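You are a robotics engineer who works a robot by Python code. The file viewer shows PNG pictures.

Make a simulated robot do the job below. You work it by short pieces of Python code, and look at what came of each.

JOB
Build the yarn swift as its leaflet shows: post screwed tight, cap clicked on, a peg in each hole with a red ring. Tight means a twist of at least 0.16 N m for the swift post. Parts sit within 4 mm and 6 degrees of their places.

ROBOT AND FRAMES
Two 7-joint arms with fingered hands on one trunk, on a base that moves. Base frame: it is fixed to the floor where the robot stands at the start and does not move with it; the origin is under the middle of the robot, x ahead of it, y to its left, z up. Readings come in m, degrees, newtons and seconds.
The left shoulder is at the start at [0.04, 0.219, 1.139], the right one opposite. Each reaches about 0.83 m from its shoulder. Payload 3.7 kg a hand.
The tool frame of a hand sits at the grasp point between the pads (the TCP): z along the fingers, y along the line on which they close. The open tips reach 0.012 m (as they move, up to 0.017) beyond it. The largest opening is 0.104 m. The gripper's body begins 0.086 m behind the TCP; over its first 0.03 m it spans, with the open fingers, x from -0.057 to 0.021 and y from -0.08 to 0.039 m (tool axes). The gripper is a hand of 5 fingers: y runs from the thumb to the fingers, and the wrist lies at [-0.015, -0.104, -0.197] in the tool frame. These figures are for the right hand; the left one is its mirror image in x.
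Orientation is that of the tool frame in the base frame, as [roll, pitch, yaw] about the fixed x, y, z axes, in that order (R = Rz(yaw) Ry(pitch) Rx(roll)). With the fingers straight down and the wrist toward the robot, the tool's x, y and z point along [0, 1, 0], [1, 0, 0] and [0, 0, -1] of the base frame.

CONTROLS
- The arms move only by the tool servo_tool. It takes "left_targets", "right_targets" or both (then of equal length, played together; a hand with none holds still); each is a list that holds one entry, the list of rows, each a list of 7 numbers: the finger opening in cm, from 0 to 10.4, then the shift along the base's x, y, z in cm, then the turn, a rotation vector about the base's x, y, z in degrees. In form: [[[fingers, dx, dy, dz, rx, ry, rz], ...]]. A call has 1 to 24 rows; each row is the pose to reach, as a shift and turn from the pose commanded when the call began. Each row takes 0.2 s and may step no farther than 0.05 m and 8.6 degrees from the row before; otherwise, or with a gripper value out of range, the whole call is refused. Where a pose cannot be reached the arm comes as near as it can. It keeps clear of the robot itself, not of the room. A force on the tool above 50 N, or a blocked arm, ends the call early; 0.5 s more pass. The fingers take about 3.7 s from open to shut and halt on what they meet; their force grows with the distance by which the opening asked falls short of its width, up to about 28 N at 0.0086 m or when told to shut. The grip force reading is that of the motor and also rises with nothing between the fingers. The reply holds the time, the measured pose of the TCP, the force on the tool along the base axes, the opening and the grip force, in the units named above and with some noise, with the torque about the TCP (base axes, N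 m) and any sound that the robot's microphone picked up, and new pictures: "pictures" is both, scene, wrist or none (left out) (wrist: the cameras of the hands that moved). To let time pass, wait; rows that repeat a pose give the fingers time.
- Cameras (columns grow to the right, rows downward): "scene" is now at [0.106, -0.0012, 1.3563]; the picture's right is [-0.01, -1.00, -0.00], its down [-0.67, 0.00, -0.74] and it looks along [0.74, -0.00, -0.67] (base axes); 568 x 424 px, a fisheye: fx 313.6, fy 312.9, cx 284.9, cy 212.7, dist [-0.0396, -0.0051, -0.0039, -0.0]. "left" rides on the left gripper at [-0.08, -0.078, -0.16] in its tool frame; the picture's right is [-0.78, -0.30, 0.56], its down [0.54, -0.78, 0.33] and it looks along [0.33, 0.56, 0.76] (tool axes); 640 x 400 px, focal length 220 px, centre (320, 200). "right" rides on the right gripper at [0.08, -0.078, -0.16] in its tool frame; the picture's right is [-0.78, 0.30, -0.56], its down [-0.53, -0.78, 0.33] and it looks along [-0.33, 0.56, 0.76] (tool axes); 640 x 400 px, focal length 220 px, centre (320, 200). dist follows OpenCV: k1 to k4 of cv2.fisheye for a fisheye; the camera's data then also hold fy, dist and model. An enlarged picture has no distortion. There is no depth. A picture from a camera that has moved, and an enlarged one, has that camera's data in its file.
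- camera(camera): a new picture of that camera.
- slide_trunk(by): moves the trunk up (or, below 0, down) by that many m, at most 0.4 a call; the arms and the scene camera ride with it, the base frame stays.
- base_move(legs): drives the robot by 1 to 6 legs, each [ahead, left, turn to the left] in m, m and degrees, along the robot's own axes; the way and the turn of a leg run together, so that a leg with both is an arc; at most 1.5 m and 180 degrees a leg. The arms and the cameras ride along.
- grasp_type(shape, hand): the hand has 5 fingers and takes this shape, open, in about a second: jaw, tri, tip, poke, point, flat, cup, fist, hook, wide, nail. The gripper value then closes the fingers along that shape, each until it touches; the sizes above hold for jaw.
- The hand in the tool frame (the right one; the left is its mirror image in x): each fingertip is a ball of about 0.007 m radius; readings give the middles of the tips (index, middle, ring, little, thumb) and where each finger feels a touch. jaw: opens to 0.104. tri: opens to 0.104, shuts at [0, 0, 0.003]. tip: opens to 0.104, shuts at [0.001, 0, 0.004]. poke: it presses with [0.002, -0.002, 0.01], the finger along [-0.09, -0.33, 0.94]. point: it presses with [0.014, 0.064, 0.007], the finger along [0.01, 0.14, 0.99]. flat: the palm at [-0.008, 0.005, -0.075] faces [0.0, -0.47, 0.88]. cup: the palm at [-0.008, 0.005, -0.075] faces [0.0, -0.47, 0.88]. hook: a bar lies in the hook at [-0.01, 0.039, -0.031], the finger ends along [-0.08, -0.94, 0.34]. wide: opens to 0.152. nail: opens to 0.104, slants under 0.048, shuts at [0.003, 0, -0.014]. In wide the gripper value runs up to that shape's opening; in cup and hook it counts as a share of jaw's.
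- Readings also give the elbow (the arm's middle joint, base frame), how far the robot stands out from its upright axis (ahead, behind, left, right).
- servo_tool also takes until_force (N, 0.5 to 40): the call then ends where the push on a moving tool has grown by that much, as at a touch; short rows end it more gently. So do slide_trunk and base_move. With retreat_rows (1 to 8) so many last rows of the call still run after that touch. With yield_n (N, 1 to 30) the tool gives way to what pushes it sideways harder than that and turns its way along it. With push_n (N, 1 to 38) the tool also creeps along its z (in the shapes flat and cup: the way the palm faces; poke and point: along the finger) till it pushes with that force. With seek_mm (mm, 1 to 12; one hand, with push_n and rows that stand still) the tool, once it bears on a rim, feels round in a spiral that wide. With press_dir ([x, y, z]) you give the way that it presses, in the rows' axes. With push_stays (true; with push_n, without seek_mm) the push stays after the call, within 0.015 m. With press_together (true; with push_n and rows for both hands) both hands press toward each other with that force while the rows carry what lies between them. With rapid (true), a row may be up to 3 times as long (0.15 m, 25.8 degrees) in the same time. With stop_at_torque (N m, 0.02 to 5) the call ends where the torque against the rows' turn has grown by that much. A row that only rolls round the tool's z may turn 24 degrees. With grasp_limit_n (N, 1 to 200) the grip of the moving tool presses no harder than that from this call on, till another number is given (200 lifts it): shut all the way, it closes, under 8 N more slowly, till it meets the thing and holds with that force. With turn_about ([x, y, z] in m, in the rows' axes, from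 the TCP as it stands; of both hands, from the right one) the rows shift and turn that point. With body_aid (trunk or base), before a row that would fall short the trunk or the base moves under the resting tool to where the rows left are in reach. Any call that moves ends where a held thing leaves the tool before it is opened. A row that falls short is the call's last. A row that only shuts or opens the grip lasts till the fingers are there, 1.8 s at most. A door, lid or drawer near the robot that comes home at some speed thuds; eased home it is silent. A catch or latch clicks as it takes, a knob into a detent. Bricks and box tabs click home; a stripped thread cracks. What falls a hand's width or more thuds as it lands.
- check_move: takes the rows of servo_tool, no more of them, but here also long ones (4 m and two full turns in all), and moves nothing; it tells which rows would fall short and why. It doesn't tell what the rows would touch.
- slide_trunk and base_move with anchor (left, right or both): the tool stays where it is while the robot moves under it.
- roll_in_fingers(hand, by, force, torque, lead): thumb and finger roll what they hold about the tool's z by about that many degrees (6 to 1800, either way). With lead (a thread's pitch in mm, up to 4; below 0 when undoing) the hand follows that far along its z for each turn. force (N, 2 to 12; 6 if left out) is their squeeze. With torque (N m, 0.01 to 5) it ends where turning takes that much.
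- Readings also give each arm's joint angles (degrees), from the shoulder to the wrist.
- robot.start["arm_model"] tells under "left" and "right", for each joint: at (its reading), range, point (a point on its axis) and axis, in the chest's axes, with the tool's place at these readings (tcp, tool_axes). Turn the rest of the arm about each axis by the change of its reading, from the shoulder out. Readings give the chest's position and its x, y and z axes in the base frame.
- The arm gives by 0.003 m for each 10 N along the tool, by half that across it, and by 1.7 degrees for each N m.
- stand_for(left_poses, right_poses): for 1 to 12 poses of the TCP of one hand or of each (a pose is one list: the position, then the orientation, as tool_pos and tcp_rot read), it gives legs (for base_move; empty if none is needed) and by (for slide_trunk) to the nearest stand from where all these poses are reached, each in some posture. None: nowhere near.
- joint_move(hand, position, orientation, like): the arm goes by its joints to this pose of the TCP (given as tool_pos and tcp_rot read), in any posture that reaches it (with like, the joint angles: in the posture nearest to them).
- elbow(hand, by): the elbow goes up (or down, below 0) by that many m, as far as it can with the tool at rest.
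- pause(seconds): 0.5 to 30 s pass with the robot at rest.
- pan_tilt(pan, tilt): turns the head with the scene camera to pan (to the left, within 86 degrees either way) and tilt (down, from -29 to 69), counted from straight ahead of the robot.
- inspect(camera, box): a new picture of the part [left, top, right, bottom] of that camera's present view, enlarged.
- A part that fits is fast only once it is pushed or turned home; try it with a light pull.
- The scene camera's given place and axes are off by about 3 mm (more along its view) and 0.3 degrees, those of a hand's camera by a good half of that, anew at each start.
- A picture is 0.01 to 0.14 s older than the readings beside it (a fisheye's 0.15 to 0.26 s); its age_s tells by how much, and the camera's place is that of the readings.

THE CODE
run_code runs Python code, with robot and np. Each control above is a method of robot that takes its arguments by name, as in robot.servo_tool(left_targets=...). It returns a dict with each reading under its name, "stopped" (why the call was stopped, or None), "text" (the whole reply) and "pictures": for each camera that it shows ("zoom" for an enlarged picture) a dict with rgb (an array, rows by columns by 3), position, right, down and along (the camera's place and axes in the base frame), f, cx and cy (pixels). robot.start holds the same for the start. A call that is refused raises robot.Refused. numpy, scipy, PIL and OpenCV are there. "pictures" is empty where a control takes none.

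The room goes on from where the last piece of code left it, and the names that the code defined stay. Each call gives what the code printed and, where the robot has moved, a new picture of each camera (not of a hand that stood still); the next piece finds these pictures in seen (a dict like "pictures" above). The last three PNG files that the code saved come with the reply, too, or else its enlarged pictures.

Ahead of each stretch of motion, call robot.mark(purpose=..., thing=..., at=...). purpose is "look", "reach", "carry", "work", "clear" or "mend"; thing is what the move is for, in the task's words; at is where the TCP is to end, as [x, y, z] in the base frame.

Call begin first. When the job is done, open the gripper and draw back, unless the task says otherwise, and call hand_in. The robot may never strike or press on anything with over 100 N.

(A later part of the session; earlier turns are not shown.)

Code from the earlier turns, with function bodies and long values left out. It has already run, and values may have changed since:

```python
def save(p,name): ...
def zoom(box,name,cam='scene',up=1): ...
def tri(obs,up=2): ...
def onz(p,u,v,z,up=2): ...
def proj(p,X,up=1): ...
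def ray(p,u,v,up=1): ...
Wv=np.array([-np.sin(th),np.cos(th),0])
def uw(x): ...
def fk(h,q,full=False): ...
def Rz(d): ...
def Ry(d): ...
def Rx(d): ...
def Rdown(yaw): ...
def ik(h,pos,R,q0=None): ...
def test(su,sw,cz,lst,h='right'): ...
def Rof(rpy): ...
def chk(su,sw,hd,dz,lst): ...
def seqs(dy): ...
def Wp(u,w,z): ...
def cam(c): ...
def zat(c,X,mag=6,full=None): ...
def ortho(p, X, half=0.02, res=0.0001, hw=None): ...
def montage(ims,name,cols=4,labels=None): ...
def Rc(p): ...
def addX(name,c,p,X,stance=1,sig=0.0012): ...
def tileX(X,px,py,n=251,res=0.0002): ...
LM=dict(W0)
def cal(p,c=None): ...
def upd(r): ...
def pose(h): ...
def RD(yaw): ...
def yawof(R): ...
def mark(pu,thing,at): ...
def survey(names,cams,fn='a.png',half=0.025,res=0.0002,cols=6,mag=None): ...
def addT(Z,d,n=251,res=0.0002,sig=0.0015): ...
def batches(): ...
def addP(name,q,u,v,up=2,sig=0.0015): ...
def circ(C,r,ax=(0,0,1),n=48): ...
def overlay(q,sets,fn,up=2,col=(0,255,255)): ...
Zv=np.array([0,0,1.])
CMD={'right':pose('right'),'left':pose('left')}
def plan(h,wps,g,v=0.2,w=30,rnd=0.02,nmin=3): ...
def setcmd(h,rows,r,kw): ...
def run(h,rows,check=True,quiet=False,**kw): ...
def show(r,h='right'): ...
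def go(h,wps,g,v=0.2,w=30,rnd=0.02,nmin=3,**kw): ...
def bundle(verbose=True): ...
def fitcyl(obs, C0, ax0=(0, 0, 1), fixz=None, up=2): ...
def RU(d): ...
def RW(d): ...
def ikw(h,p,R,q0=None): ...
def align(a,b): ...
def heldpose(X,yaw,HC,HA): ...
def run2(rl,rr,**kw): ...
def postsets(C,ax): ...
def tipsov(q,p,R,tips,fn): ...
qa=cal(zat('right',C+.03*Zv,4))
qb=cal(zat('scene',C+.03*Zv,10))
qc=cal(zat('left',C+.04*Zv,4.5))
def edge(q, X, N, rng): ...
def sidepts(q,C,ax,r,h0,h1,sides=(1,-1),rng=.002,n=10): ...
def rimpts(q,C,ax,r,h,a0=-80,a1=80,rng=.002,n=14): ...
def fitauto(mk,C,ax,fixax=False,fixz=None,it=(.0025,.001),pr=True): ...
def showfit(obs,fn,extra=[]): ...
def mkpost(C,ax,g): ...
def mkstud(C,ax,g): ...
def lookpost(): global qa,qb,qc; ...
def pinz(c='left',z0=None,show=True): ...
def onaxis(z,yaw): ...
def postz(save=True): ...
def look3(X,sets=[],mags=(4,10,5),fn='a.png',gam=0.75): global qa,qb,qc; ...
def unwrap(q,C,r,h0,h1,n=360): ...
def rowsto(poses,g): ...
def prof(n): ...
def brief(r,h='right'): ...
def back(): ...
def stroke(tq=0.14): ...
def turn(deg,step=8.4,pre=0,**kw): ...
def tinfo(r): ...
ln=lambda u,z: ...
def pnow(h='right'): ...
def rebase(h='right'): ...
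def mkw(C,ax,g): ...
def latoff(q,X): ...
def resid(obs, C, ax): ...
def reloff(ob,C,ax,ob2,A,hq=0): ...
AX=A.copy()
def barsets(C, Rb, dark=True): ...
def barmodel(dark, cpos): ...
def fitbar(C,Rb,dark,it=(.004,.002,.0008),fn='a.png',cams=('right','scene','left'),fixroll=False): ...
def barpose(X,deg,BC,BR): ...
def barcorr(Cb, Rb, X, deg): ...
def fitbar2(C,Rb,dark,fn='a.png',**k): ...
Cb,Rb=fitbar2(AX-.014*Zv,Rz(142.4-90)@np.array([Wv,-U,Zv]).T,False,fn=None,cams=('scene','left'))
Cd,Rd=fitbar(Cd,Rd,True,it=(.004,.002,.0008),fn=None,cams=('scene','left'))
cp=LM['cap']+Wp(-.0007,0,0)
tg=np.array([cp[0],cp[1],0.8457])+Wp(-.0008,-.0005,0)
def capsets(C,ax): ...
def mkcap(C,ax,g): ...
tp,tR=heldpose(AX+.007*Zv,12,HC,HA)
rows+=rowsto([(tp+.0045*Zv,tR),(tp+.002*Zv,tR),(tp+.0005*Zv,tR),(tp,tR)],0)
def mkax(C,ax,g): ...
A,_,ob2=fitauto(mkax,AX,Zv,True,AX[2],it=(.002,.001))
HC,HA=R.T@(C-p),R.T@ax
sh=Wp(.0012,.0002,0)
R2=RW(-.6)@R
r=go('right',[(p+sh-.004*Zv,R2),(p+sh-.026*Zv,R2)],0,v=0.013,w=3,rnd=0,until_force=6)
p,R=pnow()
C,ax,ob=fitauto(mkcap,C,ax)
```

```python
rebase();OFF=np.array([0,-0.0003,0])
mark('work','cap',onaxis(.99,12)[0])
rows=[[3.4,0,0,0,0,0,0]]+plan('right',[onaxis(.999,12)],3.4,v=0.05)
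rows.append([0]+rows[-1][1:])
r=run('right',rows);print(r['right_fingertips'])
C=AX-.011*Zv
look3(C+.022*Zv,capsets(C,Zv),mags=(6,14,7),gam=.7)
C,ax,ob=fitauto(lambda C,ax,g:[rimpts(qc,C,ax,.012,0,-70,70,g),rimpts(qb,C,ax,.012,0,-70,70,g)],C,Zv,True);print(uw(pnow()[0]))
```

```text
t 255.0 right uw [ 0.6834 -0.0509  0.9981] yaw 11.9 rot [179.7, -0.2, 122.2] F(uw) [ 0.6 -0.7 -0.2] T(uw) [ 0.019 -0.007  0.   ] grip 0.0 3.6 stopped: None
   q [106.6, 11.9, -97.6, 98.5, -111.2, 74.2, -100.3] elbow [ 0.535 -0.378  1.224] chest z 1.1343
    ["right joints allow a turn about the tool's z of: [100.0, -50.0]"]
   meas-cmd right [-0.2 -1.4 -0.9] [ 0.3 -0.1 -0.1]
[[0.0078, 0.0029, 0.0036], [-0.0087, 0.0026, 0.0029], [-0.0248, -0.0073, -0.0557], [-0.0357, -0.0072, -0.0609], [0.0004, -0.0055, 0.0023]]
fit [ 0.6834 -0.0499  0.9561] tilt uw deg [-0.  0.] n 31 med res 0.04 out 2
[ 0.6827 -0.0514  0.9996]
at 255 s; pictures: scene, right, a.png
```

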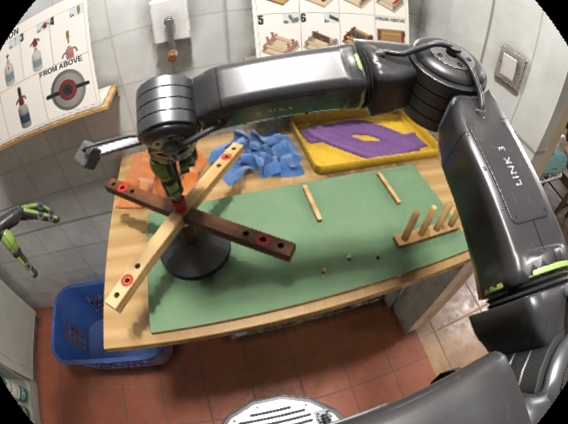

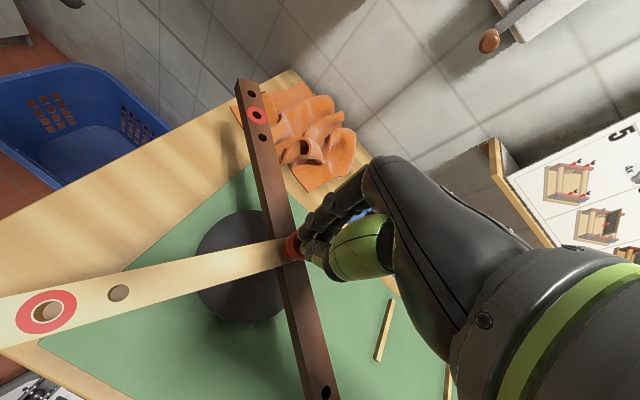

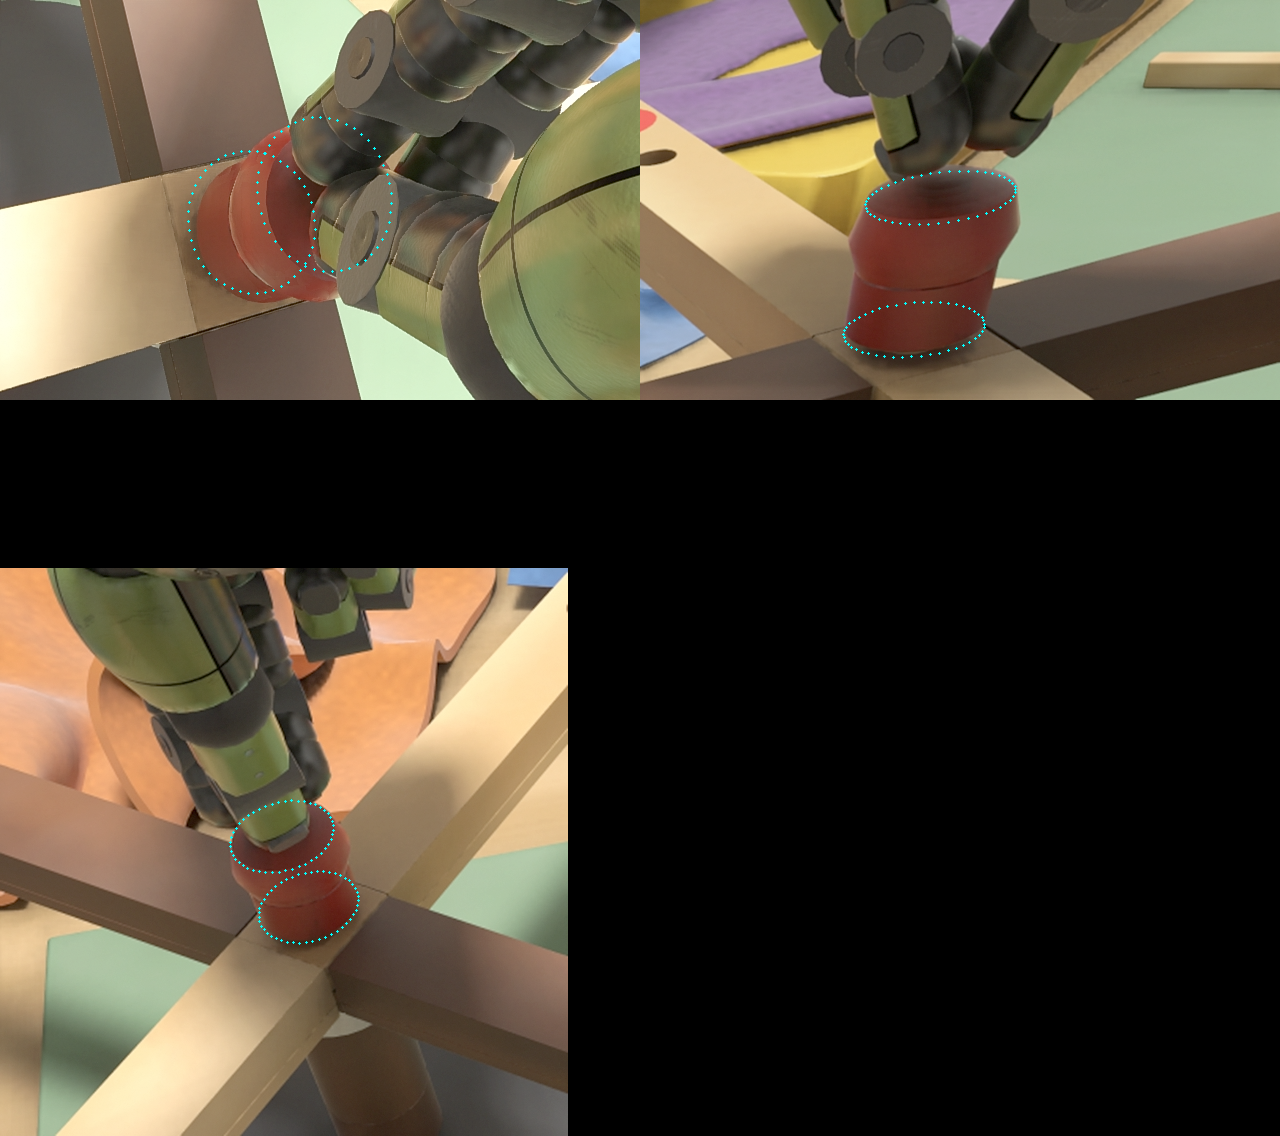

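```python
p,R=CMD['right'];sh=Wp(.0012,.0012,0)
r=go('right',[(p+sh-.004*Zv,R),(p+sh-.028*Zv,R)],0,v=0.013,rnd=0,until_force=20);print(r['right_fingertips'])
look3(C+.018*Zv,capsets(C,Zv),mags=(6,14,7),gam=.7)
C2,ax,ob=fitauto(lambda C,ax,g:[rimpts(qc,C,ax,.012,0,-70,70,g),rimpts(qb,C,ax,.012,0,-70,70,g)],C-.0015*Zv,Zv,True)
```

```text
t 257.4 right uw [ 0.6837 -0.0487  0.9924] yaw 12.1 rot [179.8, -0.3, 122.4] F(uw) [0.3 0.1 5.1] T(uw) [0.007 0.019 0.   ] grip 0.0 9.4 stopped: stopped in row 10 (right hand): the force on the tool changed by as much as was asked; the commanded pose now lies on the row's line, as far along as the tool got
   q [106.0, 11.6, -98.0, 98.0, -111.9, 73.7, -100.2] elbow [ 0.534 -0.375  1.222] chest z 1.1342
    ["right joints allow a turn about the tool's z of: [100.0, -50.0]", 'heard: snap', "stopped in row 10 (right hand): the force on the tool changed by as much as was asked; the commanded pose now lies on the row's line, as far along as the tool got"]
[[0.0088, 0.0024, 0.0033], [-0.0089, 0.0026, 0.0025], [-0.025, -0.0039, -0.0648], [-0.0371, -0.0059, -0.0694], [-0.0006, -0.0058, 0.0013]]
fit [ 0.6831 -0.0498  0.9554] tilt uw deg [-0.  0.] n 31 med res 0.04 out 0
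at 257 s; pictures: scene, right, a.png
```

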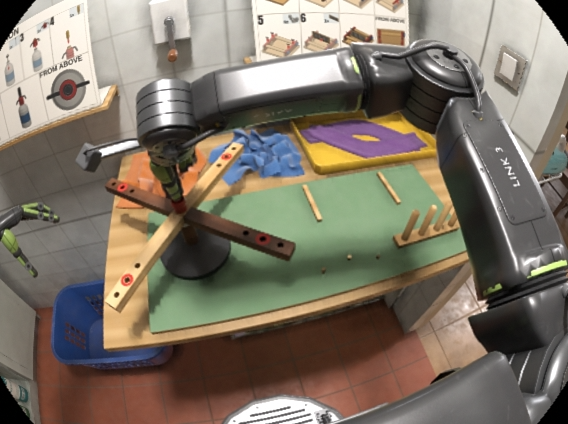

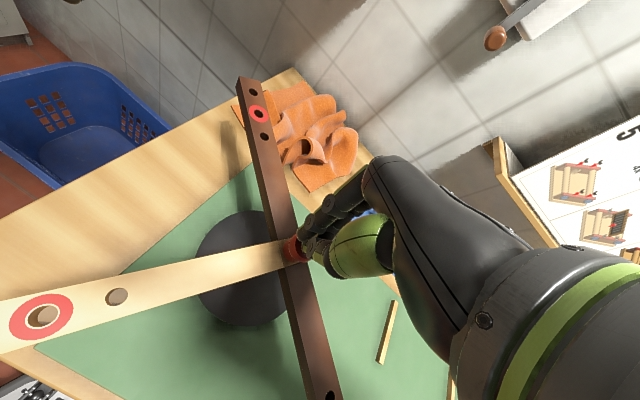

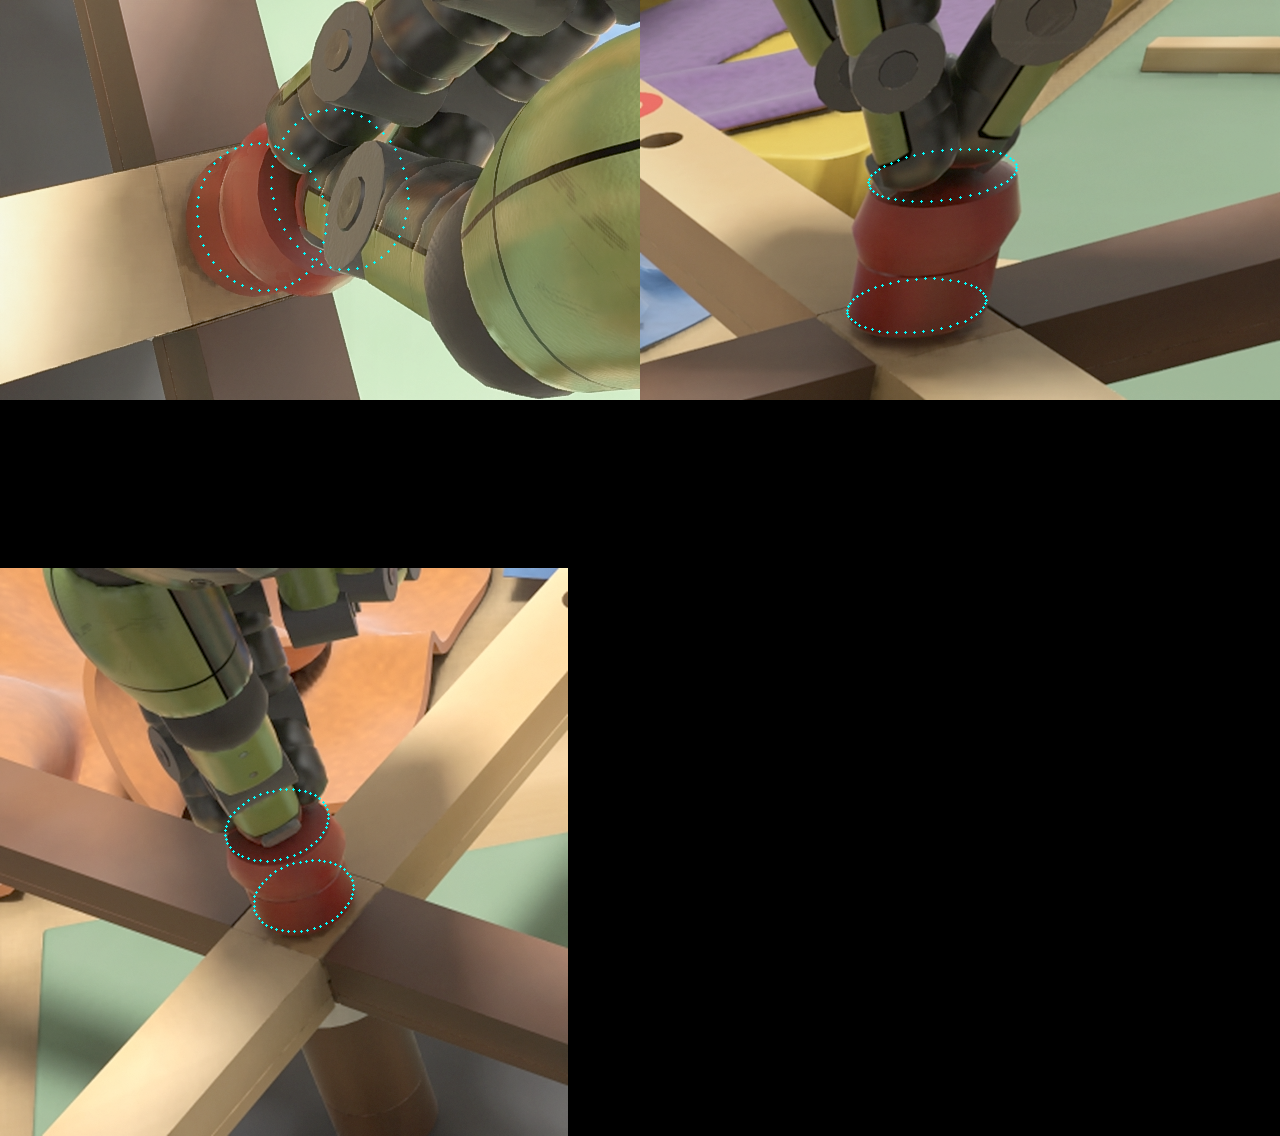

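```python
rebase();CMD['right']=(CMD['right'][0]-.003*Zv,CMD['right'][1])
mark('work','cap',onaxis(.969,12)[0])
rows=rowsto([onaxis(.993,12),onaxis(.996,12)],0)+rowsto([onaxis(.996,12)],3.5)+rowsto([onaxis(.996-.027*s,12) for s in prof(5)],3.5)+rowsto([onaxis(.969,12)]*2,0)
r=run('right',rows,grasp_limit_n=8);print(r['right_fingertips'])
r=run('right',[[0,0,0,.1*i,0,0,0] for i in range(1,8)],until_force=3)
look3(C+.012*Zv,capsets(C2,Zv),mags=(6,14,7),gam=.7)
```

```text
t 261.8 right uw [ 0.6832 -0.0502  0.9698] yaw 11.9 rot [179.8, -0.2, 122.2] F(uw) [0.8 1.3 0. ] T(uw) [-0.02  -0.025 -0.02 ] grip 0.017 7.0 stopped: None
   q [104.0, 11.7, -99.7, 99.2, -114.7, 72.6, -98.1] elbow [ 0.537 -0.379  1.21 ] chest z 1.1343
    ['left_mean force: [-0.08, -0.08, -0.17]', 'right_mean force: [0.47, 0.57, -0.24]', 'right_touch: [[0.0072, 0.01, 0.0026], [-0.0068, 0.0098, 0.0024], -, -, [0.0002, -0.0141, -0.0003]]', "right joints allow a turn about the tool's z of: [100.0, -50.0]"]
   meas-cmd right [-0.4 -0.6  0.8] [ 0.3 -0.1 -0.1]
[[0.0101, 0.0135, 0.0042], [-0.0099, 0.0147, 0.0044], [-0.0245, -0.0061, -0.0608], [-0.0362, -0.008, -0.0677], [-0.0003, -0.0187, 0.0028]]
t 263.0 right uw [ 0.6833 -0.0497  0.9696] yaw 11.9 rot [179.8, -0.2, 122.2] F(uw) [ 0.2 -1.4  0.1] T(uw) [-0.004 -0.041 -0.02 ] grip 0.0166 8.3 stopped: stopped in row 4 (right hand): the force on the tool changed by as much as was asked; the commanded pose now lies on the row's line, as far along as the tool got
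   q [104.0, 11.7, -99.7, 99.2, -114.8, 72.6, -98.1] elbow [ 0.537 -0.377  1.208] chest z 1.1343
    ['right_touch: [[0.0075, 0.0104, 0.0027], [-0.0064, 0.0108, 0.003], -, -, [-0.0001, -0.0137, 0.0]]', "right joints allow a turn about the tool's z of: [100.0, -50.0]", "stopped in row 4 (right hand): the force on the tool changed by as much as was asked; the commanded pose now lies on the row's line, as far along as the tool got"]
at 263 s; pictures: scene, right, a.png
```

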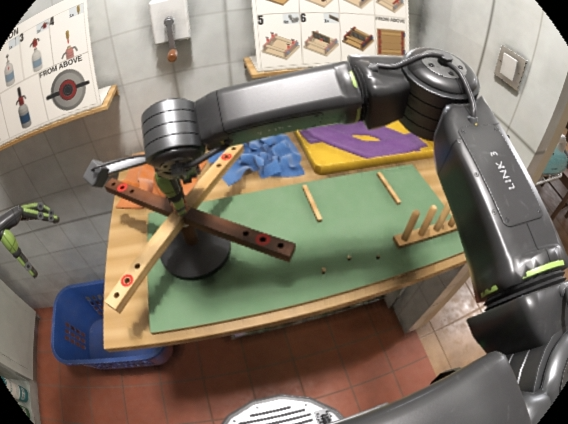

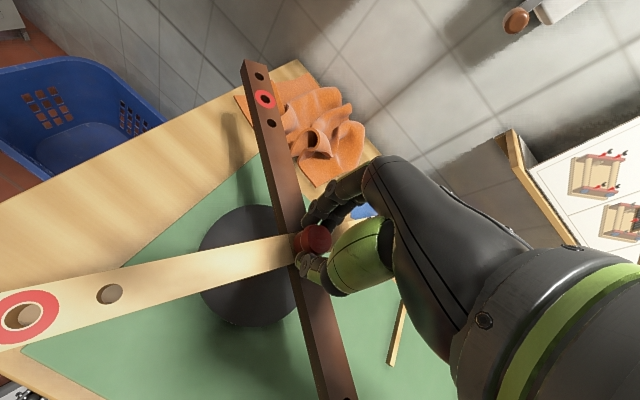

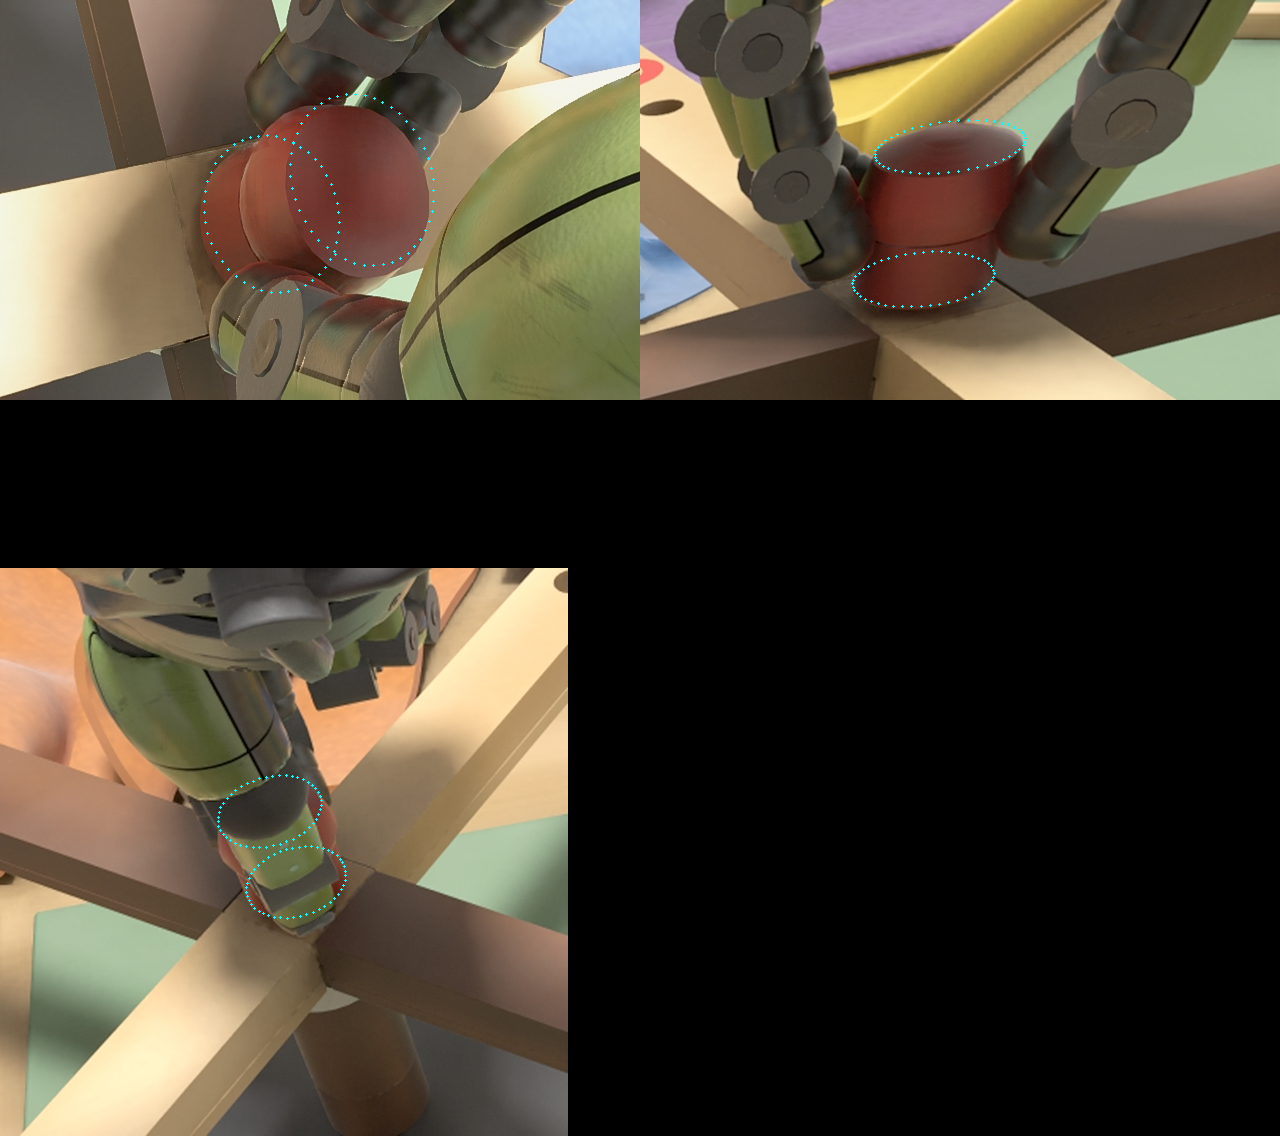

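```python
rebase();p,R=CMD['right'];pg=LM['peg1']
mark('clear','cap',p+.04*Zv)
r=run('right',[[3.5,0,0,0,0,0,0]],quiet=True)
mark('reach','peg',pg-.025*Zv)
r=go('right',[(p+.048*Zv,R),(Wp(.66,-.14,1.02),RD(10)),(pg+.06*Zv+.008*Wv,RD(0)),(pg+.02*Zv,RD(0))],3.0,v=0.17,rnd=.012)
def pegsets(T,ax):return [circ(T,.005,ax,20),circ(T-.006*ax,.008,ax,24),circ(T-.084*ax,.008,ax,24)]
look3(pg-.04*Zv,pegsets(pg,Zv),mags=(4,10,8),gam=.7)
Cb,Rb=fitbar2(Cb,Rb,False,fn=None,cams=('scene','left'))
Cd,Rd=fitbar2(Cd,Rd,True,fn=None,cams=('scene','left'))
```

```text
meas-cmd right [0.6 0.2 0.4] [ 0.1  0.  -0.1]
t 268.9 right uw [ 0.5877 -0.4722  0.9508] yaw -0.1 rot [179.9, -0.2, 110.2] F(uw) [0.1 0.1 0. ] T(uw) [0.022 0.002 0.03 ] grip 0.0318 0.0 stopped: None
   q [104.2, 92.5, -101.1, 129.7, -112.3, 63.7, -137.7] elbow [ 0.236 -0.648  1.132] chest z 1.1366
    ["right joints allow a turn about the tool's z of: [320.0, -20.0]"]
   meas-cmd right [1.  0.4 0.4] [ 0.2 -0.  -0.1]
bar [ 0.6834 -0.0498  0.9524] dir 141.82 pitch -0.03 roll 0.07 n 453 med 0.12
  in tool [421.7  95.6  -2.7] len [ 0.618 -0.786  0.   ] up [-0. -0. -1.]
bar [ 0.6835 -0.0499  0.9524] dir 141.84 pitch -0.03 roll 0.08 n 450 med 0.1
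  in tool [421.5  95.8  -2.8] len [ 0.617 -0.787  0.   ] up [ 0. -0. -1.]
bar [ 0.6827 -0.0494  0.9536] dir 51.95 pitch -0.13 roll -0.39 n 381 med 0.2
  in tool [422.   94.9  -3.9] len [0.788 0.616 0.001] up [ 0.005 -0.005 -1.   ]
bar [ 0.6824 -0.0497  0.9536] dir 51.94 pitch -0.13 roll -0.19 n 369 med 0.11
  in tool [421.7  94.6  -3.9] len [0.788 0.616 0.001] up [ 0.002 -0.002 -1.   ]
at 269 s; pictures: scene, right, a.png
```

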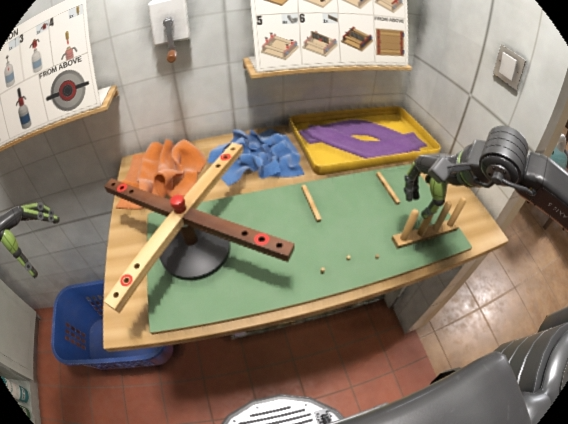

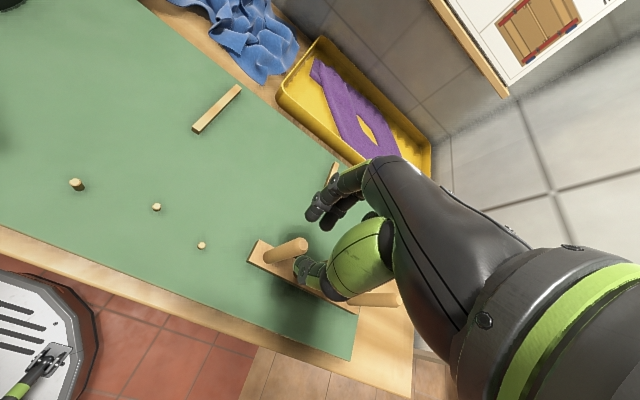

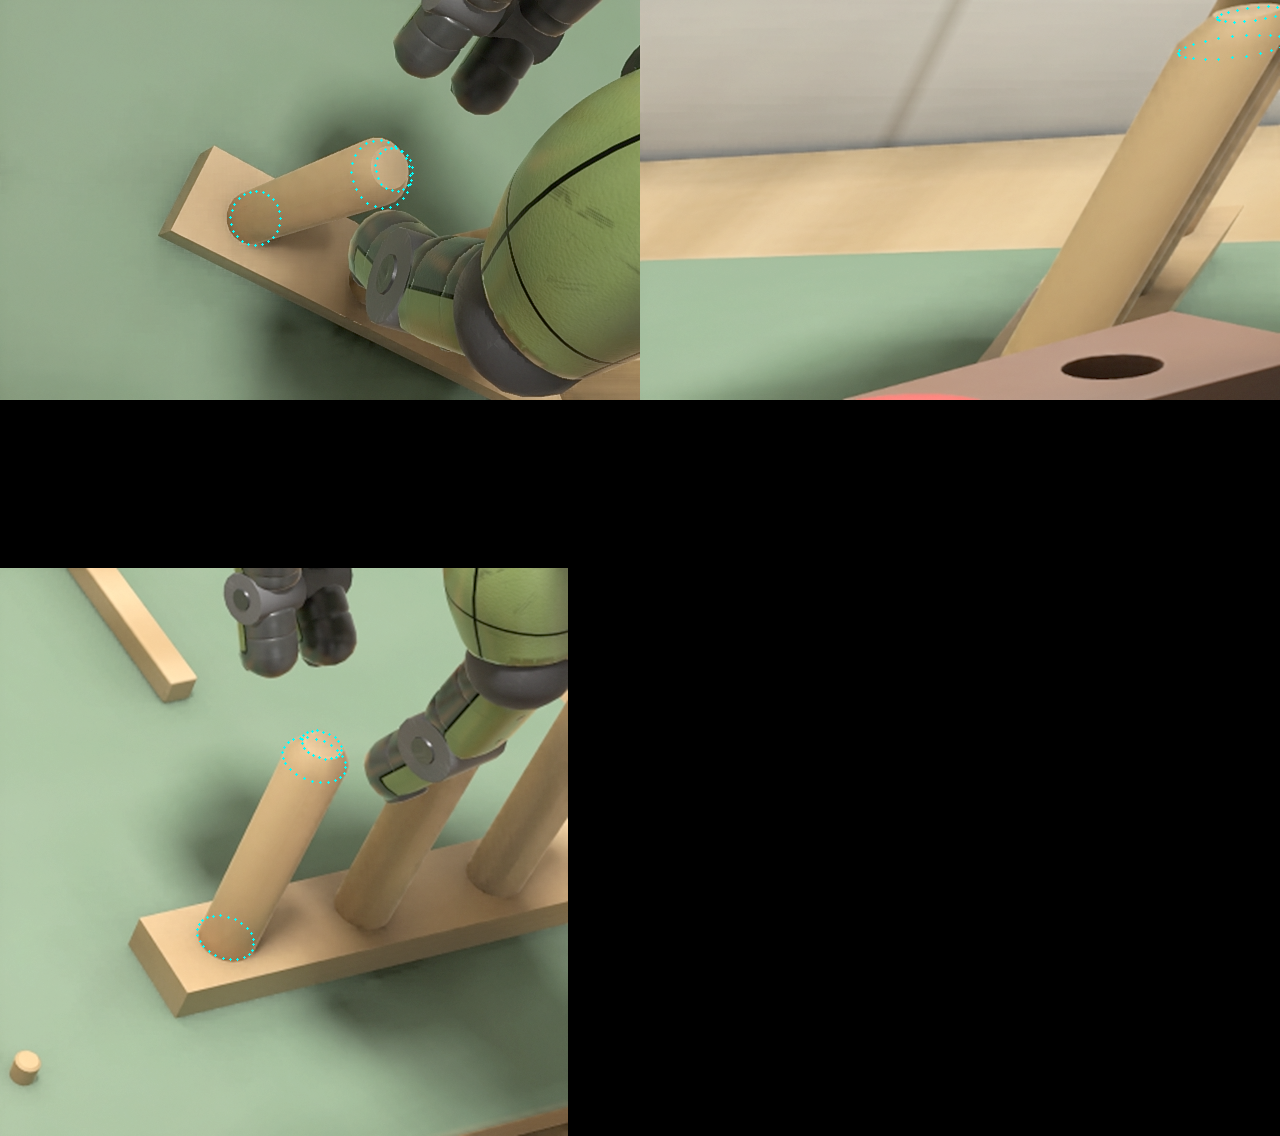

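```python
def grab(pg,yaw,err):
    R=RD(yaw);tg=np.array([pg[0],pg[1],0.9035])-R[:,1]*.0015-err*[1,1,0]
    rows=plan('right',[(tg,R)],2.7,v=0.06);rows+=[[0]+rows[-1][1:]]*3
    r=run('right',rows,grasp_limit_n=6.5);print(r['right_fingertips']);return r
r=grab(pg,0,Wp(.0007,.0002,0))
look3(pg-.04*Zv,pegsets(pg,Zv),mags=(3.5,10,8),gam=.7)
```

```text
t 272.5 right uw [ 0.5849 -0.4727  0.9031] yaw -0.1 rot [179.9, -0.2, 110.2] F(uw) [-0.1 -0.2  0.1] T(uw) [-0.014 -0.038  0.   ] grip 0.0094 5.9 stopped: None
   q [97.9, 92.5, -105.5, 129.7, -121.0, 56.2, -133.5] elbow [ 0.236 -0.65   1.132] chest z 1.1366
    ['left_mean force: [-0.16, -0.04, 0.05]', 'right_mean force: [-0.04, -0.03, 0.31]', 'right_touch: [[0.0047, 0.0092, 0.0032], [-0.0063, 0.0082, 0.0042], -, -, [0.0006, -0.0052, 0.0027]]', "right joints allow a turn about the tool's z of: [320.0, -20.0]"]
   meas-cmd right [ 0.4  0.2 -0.4] [ 0.2 -0.  -0.1]
[[0.0094, 0.0124, 0.0039], [-0.0087, 0.0124, 0.0035], [-0.0249, -0.0062, -0.0626], [-0.0353, -0.0073, -0.0689], [0.001, -0.0106, 0.0034]]
at 272 s; pictures: scene, right, a.png
```

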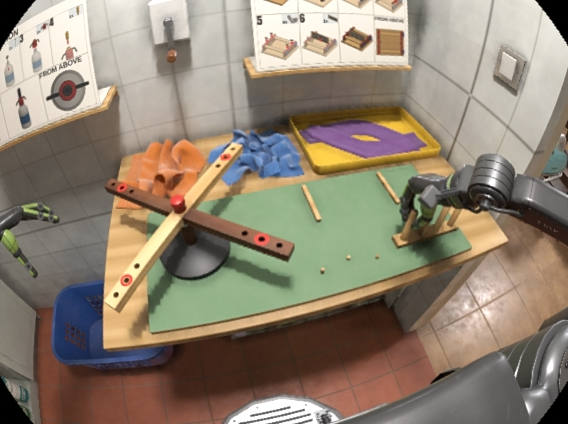

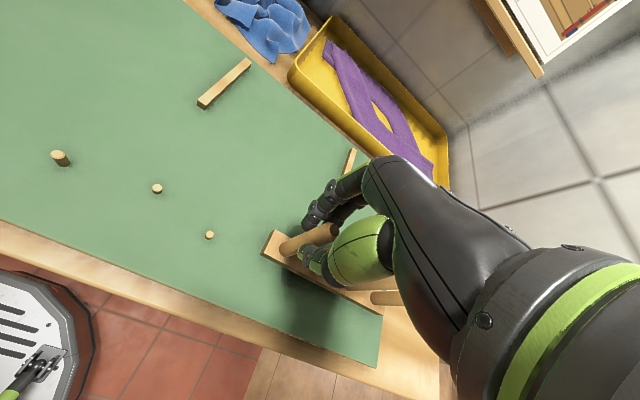

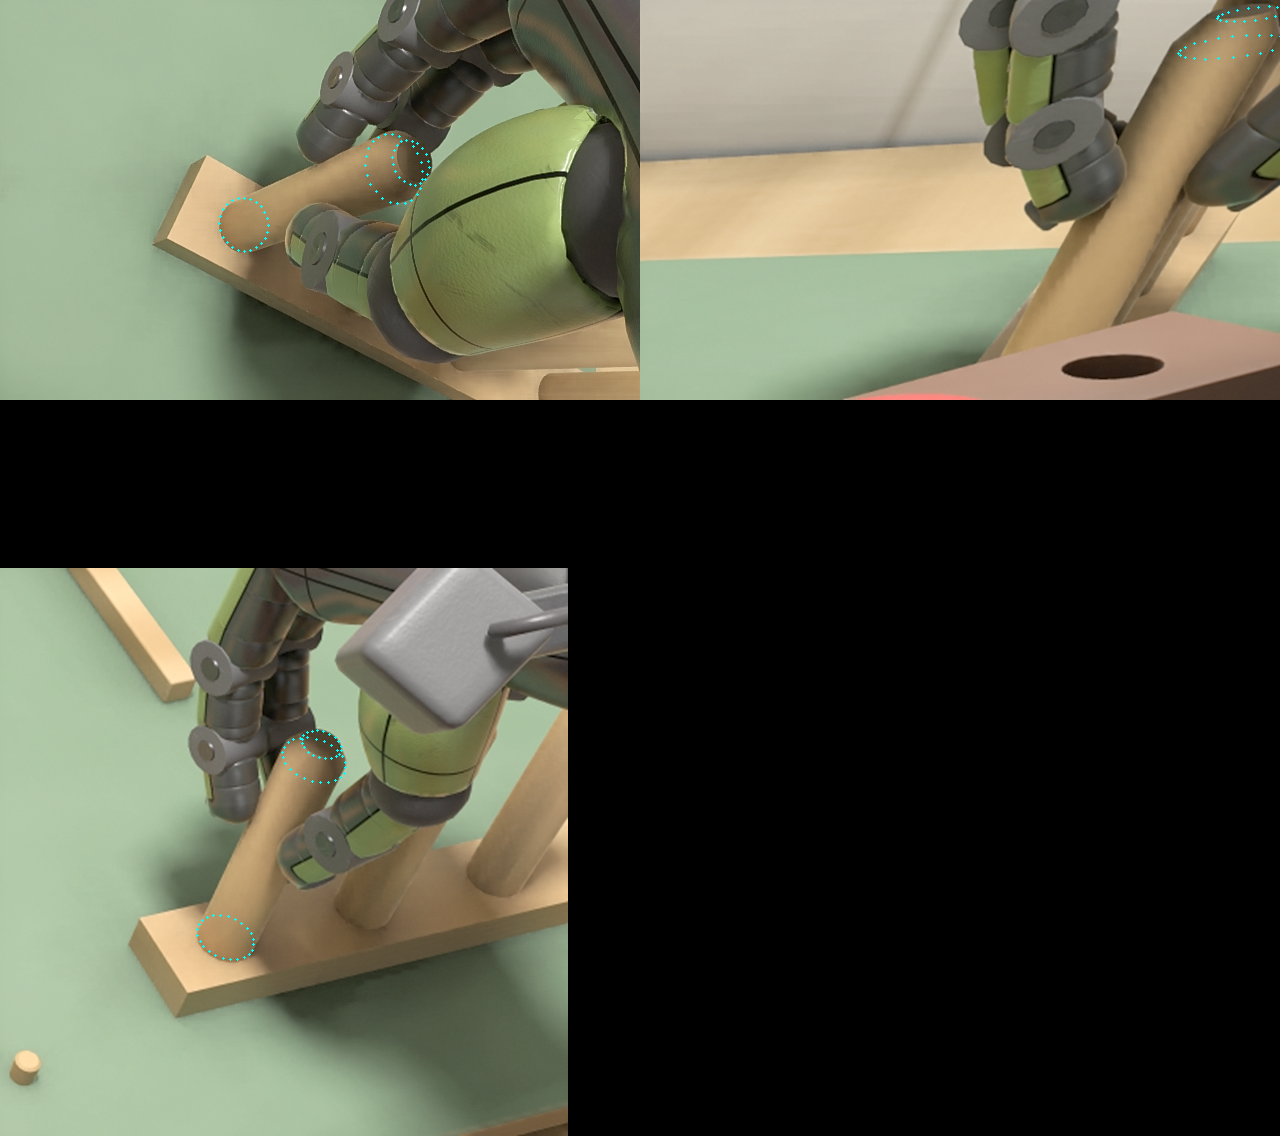

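```python
def hole(deg):return Wp(.6831+.16*np.cos(np.radians(deg)),-.0498+.16*np.sin(np.radians(deg)),.9528)
H=hole(51.95)
mark('carry','peg',H+.058*Zv)
p,R=pnow();T=pg+Wp(.0004,0,0);HC,HA=R.T@(T-.085*Zv-p),R.T@Zv
r=go('right',[(CMD['right'][0]+.028*Zv,None)],0,v=0.04);print(r['right_fingertips'])
def pegsets(C,ax):return [circ(C+.085*ax,.005,ax,20),circ(C,.008,ax,24),circ(C-.012*ax,.005,ax,20)]
p,R=pnow();C,ax=p+R@HC,R@HA
look3(C+.03*Zv,pegsets(C,ax),mags=(4,10,8),gam=.7)
```

```text
t 274.4 right uw [ 0.5854 -0.4724  0.9314] yaw -0.1 rot [179.9, -0.2, 110.2] F(uw) [ 0.2 -0.3 -0.9] T(uw) [ 0.01   0.028 -0.01 ] grip 0.0069 6.4 stopped: None
   q [100.2, 92.8, -101.3, 130.1, -115.6, 60.7, -136.2] elbow [ 0.233 -0.649  1.134] chest z 1.1366
    ['right_touch: [[0.0042, 0.0091, 0.0043], [-0.0064, 0.0079, 0.0037], -, -, [-0.0003, -0.0065, 0.0029]]', "right joints allow a turn about the tool's z of: [320.0, -20.0]"]
   meas-cmd right [ 0.8  0.4 -0.1] [ 0.2 -0.  -0.1]
[[0.0078, 0.0119, 0.0046], [-0.0087, 0.0124, 0.0035], [-0.0254, -0.004, -0.0662], [-0.037, -0.0048, -0.0694], [0.0006, -0.0116, 0.0037]]
at 274 s; pictures: scene, right, a.png
```

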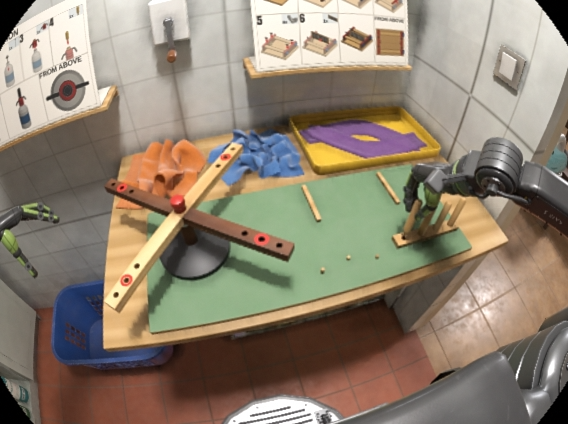

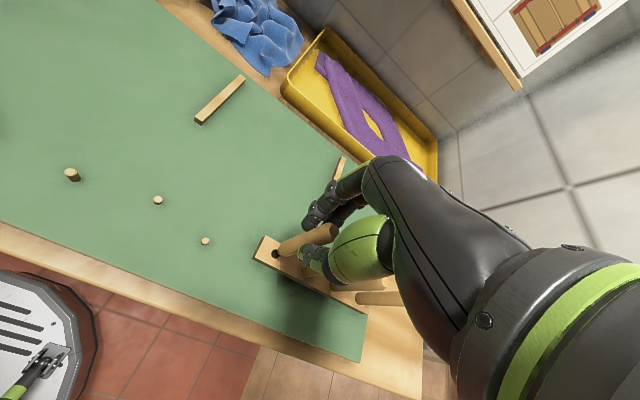

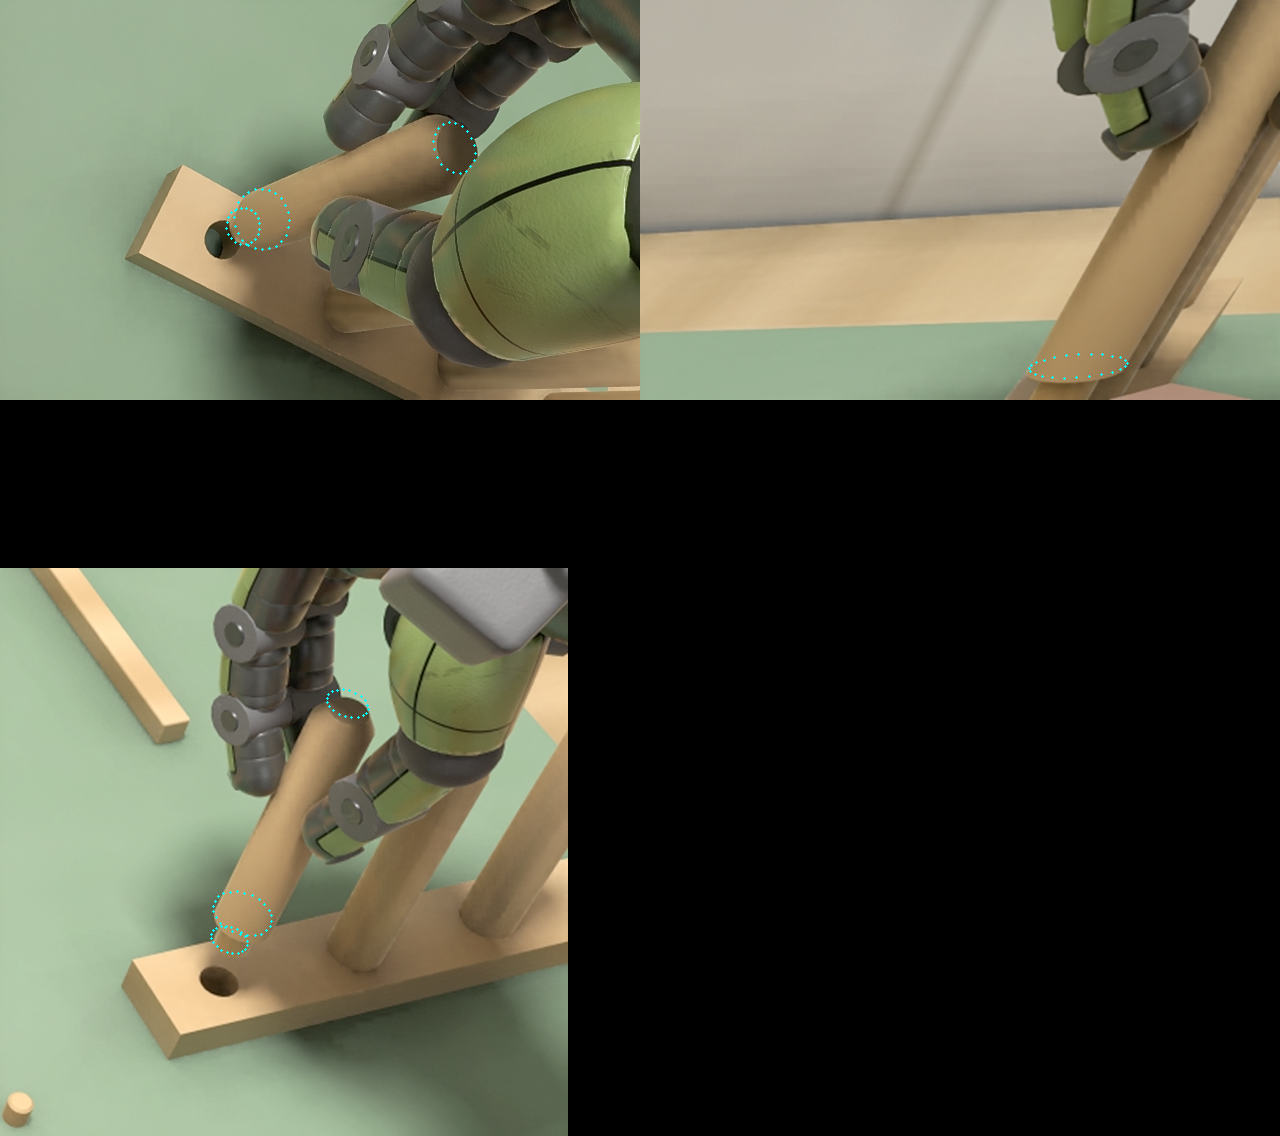

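```python
def carry(H,yaw,vias,pre=[]):
    tp,tR=heldpose(H+.0205*Zv,yaw,HC,HA)
    rows=plan('right',pre+vias+[(tp+.022*Zv-.012*Wv,tR),(tp+.008*Zv,tR)],0,v=0.2,rnd=.015)[:-1]
    rows+=rowsto([(tp+.0045*Zv,tR),(tp+.002*Zv,tR),(tp+.0005*Zv,tR),(tp,tR)],0);print(len(rows))
    r=run('right',rows);print(r['right_fingertips']);return r
def mkpeg(C,ax,g):
    o=[sidepts(qa,C,ax,.008,.002,.025,rng=g,n=6),rimpts(qa,C,ax,.008,0,-70,70,g,8),sidepts(qa,C,ax,.008,.06,.078,(-1,),g,5),rimpts(qa,C,ax,.005,.085,-170,100,g,14)]
    for q in(qb,qc):
        if q is not None and q['cam'] in USE:o+=[sidepts(q,C,ax,.008,.002,.035,rng=g,n=10),rimpts(q,C,ax,.008,0,-60,60,g,8)]
    return o
def mkring(C,ax,g):return [rimpts(q,C,ax,.0115,0,-115,115,g,24) for q in(qa,qb,qc) if q is not None and q['cam'] in USE]
USE=('right','left','scene')
def measure(H,ring=True):
    p,R=pnow();C,ax=p+R@HC,R@HA;print('now-cmd',uw(p-CMD['right'][0])*1000)
    dl=H-cam('left')['position']
    look3(C+.022*Zv,[],mags=(4.2,9,np.clip(np.linalg.norm(dl)*14,3,6)),fn='b.png')
    C,ax,ob=fitauto(mkpeg,C,ax,it=(.004,.002,.001));A,_,ob2=fitauto(mkring,H,Zv,True,H[2],it=(.003,.0015,.001))
    d=reloff(ob,C,ax,ob2,A,-.013);showfit(ob+ob2,'b.png',pegsets(C,ax));print('direct',uw(C-.013*ax-A)*1000);return C,ax,A,d
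r=carry(H,32,[(Wp(.61,-.40,1.03),RD(5)),(Wp(.64,-.31,1.056),RD(10))])
C,ax,A,d=measure(H)
```

```text
22
t 279.7 right uw [0.7813 0.0741 1.0326] yaw 31.8 rot [-179.5, -0.2, 142.1] F(uw) [-0.2  0.2  0.1] T(uw) [-0.032  0.001  0.02 ] grip 0.0062 6.3 stopped: None
   q [102.6, -14.7, -92.1, 42.8, -94.7, 62.4, -150.8] elbow [ 0.529 -0.233  1.202] chest z 1.136
    ['right_touch: [[0.004, 0.0084, 0.0041], [-0.0064, 0.0086, 0.004], -, -, [-0.0004, -0.0064, 0.0037]]', "right joints allow a turn about the tool's z of: [20.0, -10.0]"]
   meas-cmd right [ 0.3 -0.5  1.1] [-0.1  0.4 -0.2]
[[0.0078, 0.0119, 0.0046], [-0.0087, 0.0124, 0.0035], [-0.0254, -0.004, -0.0662], [-0.037, -0.0048, -0.0694], [0.0001, -0.0123, 0.0038]]
now-cmd [ 0.7527  0.1582 -0.0845]
fit [0.784  0.0758 0.9742] tilt uw deg [-1.66  0.43] n 97 med res 0.2 out 7
fit [0.7817 0.0764 0.9528] tilt uw deg [-0. -0.] n 75 med res 0.15 out 6
right dir [0.23 0.97] off -0.52
scene dir [-0.39  0.92] off -1.44
left dir [0.68 0.74] off 1.14
offset uw mm [ 2.2558 -0.7761  0.    ]
direct [ 2.6454 -0.6964  8.3939]
at 280 s; pictures: scene, right, b.png
```

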